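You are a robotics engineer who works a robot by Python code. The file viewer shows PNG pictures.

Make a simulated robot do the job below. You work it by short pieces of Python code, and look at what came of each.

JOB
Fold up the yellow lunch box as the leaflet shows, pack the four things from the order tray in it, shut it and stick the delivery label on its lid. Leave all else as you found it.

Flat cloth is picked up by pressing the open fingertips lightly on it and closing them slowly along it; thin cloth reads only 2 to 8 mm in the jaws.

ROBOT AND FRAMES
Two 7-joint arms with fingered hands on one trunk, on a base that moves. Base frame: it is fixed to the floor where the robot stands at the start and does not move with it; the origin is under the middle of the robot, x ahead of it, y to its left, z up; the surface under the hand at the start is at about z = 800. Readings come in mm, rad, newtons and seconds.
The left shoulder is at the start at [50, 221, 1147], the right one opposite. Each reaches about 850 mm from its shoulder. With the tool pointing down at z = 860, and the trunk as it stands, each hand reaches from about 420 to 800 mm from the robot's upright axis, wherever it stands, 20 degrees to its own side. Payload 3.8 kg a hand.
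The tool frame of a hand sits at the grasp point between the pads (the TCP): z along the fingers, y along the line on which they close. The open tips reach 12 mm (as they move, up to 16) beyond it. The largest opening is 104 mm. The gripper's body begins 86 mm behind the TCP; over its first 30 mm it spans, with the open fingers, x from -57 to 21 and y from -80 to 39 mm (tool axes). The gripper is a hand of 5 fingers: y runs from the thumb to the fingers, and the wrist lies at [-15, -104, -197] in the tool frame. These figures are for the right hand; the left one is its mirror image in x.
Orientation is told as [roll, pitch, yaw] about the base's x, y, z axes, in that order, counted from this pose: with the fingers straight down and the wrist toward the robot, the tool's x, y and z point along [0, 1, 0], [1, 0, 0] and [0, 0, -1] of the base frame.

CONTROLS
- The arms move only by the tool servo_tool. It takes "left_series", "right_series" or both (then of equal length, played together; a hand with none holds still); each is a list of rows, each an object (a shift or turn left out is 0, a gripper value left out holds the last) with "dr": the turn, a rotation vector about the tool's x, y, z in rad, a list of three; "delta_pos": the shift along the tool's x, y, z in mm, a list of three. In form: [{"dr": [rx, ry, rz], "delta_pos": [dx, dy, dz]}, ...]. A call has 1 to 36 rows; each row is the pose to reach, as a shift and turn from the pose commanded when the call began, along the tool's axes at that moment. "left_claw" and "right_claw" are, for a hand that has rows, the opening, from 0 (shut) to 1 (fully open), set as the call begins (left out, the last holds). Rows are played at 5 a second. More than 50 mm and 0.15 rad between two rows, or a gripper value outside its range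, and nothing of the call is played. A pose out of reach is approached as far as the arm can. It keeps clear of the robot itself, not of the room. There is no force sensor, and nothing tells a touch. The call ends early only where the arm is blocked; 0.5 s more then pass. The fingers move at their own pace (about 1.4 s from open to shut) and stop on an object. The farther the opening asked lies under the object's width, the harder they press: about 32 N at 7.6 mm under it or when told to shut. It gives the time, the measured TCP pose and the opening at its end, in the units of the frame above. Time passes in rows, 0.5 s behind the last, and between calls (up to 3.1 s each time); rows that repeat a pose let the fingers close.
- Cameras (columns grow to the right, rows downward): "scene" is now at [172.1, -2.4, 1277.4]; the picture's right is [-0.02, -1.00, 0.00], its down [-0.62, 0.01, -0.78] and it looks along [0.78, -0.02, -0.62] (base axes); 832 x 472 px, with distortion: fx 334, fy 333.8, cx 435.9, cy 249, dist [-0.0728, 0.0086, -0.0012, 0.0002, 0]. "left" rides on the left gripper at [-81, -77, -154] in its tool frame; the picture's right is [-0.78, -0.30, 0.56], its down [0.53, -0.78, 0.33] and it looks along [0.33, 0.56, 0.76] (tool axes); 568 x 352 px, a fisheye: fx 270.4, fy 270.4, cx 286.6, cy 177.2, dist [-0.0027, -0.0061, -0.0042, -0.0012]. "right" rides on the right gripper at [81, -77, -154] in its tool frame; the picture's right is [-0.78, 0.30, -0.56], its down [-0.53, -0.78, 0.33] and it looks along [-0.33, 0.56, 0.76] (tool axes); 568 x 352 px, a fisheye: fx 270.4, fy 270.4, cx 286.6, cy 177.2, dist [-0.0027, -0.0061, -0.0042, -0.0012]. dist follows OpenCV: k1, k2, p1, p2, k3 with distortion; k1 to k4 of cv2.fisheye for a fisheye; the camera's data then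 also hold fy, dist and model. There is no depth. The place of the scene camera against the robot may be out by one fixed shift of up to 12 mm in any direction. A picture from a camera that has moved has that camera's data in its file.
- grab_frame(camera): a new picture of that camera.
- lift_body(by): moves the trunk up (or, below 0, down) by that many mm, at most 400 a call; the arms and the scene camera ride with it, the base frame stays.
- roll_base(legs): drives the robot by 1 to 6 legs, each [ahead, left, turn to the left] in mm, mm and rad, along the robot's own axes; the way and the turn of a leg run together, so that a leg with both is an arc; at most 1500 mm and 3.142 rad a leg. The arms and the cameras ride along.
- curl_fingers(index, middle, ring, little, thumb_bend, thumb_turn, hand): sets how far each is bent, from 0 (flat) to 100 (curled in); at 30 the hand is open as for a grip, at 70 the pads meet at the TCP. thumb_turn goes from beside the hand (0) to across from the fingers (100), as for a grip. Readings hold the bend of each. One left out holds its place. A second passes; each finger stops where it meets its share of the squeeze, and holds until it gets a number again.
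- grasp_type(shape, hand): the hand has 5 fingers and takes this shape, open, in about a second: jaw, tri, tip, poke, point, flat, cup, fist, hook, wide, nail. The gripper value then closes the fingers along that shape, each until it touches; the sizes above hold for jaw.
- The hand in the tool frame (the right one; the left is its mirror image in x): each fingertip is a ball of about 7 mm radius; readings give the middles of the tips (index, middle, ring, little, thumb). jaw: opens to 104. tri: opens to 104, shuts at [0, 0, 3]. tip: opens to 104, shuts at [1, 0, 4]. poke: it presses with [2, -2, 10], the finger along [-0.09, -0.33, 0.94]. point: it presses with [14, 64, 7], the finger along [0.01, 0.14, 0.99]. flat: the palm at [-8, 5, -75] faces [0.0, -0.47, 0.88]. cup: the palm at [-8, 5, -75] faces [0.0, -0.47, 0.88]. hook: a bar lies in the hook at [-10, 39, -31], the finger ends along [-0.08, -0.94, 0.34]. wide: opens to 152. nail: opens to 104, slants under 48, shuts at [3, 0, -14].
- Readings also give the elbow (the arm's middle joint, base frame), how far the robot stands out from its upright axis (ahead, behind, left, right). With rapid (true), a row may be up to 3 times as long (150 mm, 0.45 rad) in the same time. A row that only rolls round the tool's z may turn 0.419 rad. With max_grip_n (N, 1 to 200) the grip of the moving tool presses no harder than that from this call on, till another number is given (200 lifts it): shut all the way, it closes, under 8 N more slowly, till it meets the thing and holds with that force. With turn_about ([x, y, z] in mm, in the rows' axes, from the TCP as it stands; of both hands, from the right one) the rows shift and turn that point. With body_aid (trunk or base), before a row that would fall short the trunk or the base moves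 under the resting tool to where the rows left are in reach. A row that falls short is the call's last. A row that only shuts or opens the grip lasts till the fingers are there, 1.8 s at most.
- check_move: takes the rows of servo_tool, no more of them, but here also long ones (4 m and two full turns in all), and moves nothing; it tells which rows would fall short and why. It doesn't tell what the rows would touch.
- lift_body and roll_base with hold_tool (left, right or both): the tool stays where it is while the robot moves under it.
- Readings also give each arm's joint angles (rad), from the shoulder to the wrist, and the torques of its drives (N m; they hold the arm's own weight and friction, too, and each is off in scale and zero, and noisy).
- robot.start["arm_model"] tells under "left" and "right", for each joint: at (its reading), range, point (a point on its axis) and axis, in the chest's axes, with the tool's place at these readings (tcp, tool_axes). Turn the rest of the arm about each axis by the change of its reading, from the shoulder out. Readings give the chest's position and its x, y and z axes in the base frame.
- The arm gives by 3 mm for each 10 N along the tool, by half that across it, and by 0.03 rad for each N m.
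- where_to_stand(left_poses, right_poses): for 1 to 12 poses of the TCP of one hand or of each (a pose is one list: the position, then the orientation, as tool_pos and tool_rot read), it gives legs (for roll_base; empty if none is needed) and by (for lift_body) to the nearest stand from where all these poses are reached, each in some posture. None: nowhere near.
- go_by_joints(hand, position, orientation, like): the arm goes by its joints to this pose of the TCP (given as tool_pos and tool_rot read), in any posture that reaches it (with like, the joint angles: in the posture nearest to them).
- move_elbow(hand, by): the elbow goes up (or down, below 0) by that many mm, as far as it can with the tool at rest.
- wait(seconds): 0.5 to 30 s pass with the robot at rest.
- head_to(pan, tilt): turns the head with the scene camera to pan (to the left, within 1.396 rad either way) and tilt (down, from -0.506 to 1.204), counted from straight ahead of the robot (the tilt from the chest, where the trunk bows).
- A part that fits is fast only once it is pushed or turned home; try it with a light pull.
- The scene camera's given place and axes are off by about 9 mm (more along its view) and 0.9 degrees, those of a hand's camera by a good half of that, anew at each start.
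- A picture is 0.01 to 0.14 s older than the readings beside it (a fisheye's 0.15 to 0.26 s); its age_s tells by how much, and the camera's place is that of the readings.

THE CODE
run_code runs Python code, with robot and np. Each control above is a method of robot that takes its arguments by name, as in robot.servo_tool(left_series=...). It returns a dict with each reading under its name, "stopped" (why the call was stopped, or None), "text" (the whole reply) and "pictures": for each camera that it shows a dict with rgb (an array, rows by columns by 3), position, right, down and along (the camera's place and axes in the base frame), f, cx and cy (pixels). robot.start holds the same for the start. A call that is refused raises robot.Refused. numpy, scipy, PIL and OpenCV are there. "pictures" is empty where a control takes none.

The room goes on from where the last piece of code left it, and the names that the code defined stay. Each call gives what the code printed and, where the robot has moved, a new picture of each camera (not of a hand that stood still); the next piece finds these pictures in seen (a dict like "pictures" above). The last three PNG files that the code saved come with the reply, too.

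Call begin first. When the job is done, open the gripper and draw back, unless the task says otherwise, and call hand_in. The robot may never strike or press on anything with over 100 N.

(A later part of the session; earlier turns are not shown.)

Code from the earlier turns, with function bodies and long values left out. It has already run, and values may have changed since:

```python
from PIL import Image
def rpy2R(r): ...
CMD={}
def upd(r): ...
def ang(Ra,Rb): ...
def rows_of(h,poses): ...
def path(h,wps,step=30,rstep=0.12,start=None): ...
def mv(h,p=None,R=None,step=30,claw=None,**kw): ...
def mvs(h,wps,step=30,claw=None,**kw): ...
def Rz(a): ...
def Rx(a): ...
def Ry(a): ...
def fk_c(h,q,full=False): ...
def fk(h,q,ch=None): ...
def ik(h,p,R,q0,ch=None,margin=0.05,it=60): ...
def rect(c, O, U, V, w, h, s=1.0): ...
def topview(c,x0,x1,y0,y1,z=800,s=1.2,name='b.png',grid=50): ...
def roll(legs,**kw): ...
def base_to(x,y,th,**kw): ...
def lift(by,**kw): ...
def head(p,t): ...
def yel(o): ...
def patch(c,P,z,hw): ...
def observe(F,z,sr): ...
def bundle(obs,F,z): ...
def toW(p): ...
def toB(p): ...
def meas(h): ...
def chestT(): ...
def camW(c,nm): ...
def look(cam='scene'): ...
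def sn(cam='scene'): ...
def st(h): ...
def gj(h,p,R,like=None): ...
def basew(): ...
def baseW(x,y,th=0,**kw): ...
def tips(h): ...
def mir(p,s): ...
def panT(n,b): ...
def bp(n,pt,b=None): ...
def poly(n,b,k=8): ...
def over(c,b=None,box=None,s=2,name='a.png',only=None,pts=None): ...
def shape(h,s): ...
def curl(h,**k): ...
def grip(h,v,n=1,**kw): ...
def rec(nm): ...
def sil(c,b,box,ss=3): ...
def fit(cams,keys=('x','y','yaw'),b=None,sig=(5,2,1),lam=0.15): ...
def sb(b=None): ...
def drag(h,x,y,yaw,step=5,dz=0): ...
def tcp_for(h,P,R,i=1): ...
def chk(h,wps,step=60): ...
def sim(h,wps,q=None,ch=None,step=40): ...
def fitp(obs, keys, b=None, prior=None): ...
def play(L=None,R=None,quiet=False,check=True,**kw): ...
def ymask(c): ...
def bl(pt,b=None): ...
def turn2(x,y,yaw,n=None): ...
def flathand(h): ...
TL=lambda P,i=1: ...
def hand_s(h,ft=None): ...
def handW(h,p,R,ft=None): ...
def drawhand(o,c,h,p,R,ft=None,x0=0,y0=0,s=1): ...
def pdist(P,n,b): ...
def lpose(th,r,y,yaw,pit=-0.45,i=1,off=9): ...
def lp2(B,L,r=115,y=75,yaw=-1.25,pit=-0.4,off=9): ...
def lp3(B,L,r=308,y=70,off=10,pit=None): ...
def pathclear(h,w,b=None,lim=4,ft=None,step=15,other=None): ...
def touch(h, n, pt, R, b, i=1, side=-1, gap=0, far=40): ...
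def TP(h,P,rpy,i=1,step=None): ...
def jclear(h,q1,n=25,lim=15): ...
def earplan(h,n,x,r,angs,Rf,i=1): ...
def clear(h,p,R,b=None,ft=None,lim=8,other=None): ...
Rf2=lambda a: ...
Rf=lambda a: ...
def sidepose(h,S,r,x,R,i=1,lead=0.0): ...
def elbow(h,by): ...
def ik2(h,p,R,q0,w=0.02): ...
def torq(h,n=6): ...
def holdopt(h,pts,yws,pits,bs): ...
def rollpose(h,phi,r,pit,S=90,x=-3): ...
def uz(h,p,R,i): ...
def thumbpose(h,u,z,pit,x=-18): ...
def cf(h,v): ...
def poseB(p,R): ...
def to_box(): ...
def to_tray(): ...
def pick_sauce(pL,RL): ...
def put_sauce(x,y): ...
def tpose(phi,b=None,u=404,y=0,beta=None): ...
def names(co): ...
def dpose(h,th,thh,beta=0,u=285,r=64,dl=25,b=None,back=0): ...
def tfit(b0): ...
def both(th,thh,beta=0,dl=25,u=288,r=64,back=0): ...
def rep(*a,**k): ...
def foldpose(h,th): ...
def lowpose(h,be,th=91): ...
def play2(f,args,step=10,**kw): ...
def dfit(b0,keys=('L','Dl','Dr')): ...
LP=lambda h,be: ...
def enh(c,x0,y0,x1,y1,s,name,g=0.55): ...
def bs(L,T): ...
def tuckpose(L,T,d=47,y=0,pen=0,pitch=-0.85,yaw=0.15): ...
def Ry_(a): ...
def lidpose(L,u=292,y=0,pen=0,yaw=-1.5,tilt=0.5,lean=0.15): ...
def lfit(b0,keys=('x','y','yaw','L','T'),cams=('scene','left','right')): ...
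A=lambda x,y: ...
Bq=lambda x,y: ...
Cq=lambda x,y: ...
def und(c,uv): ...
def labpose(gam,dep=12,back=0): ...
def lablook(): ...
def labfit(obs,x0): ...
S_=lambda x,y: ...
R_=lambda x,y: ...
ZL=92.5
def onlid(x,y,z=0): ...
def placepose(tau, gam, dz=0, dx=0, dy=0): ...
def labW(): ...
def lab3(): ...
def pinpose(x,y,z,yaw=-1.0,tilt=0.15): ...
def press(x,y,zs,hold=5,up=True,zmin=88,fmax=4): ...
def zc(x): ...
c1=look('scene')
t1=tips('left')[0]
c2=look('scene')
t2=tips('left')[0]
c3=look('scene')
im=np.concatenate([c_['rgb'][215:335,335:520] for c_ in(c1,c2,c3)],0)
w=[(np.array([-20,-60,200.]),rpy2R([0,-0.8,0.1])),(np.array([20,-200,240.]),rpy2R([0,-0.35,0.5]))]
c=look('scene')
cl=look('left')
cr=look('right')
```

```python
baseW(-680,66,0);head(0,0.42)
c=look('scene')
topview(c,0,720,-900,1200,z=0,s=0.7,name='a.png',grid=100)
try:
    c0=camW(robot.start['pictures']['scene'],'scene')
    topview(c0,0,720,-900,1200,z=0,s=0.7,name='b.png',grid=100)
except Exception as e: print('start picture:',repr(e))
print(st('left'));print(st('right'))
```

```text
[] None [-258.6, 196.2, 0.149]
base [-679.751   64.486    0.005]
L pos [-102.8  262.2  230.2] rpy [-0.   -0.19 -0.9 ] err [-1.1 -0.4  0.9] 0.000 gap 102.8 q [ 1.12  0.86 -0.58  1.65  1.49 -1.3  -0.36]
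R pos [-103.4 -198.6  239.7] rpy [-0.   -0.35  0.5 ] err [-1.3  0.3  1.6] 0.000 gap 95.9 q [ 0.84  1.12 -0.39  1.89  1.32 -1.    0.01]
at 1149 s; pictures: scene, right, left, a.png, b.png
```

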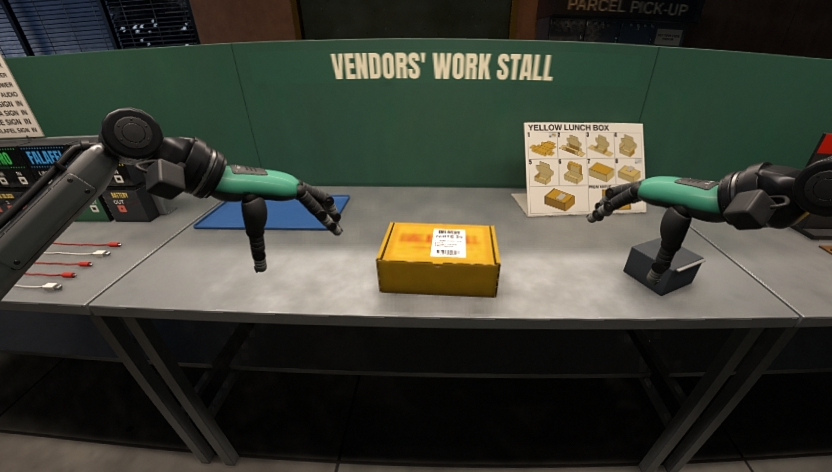

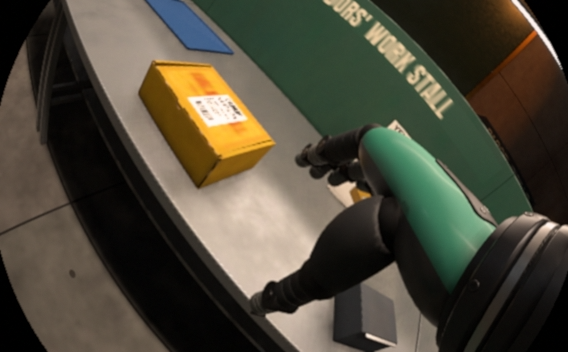

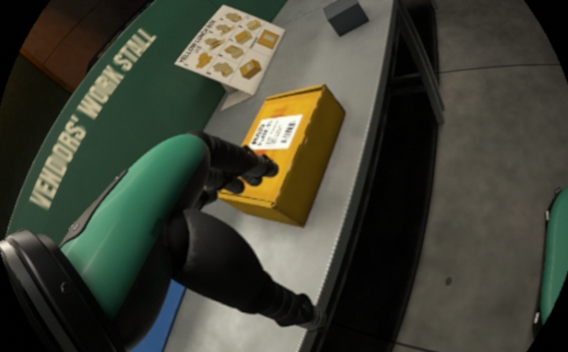

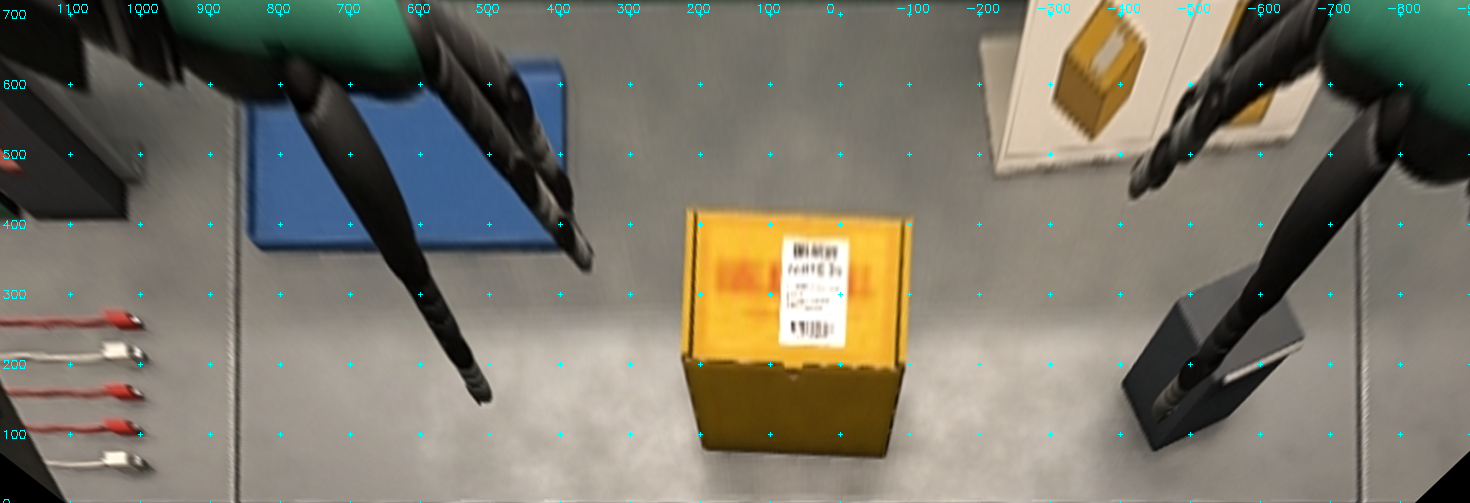

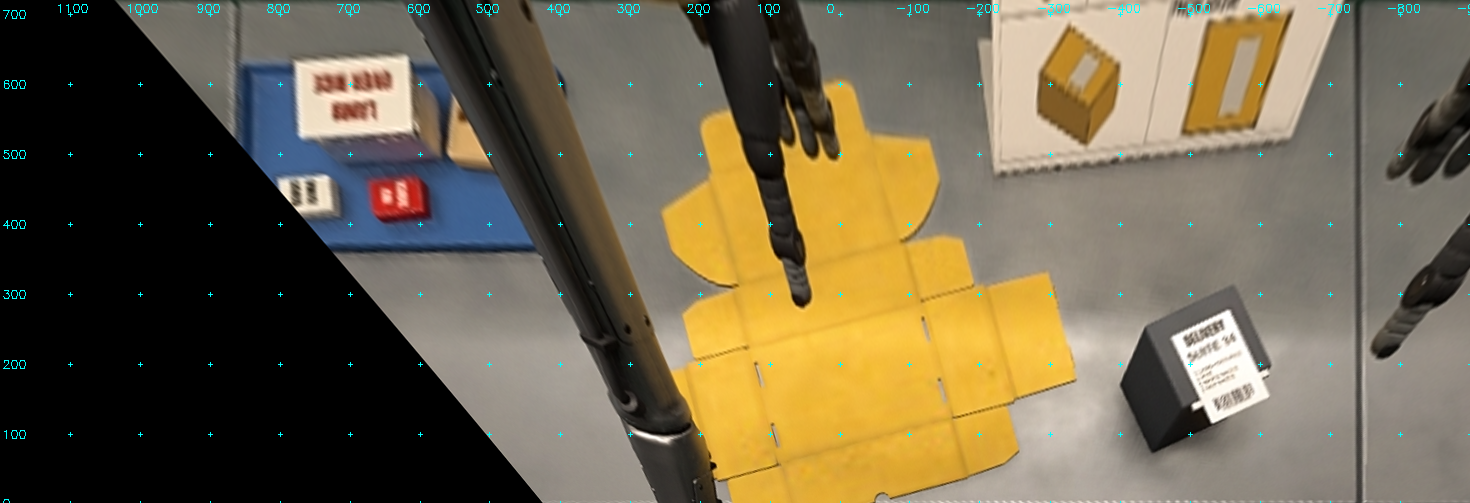

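Request:
hand_in()

```text
Handed in.
```

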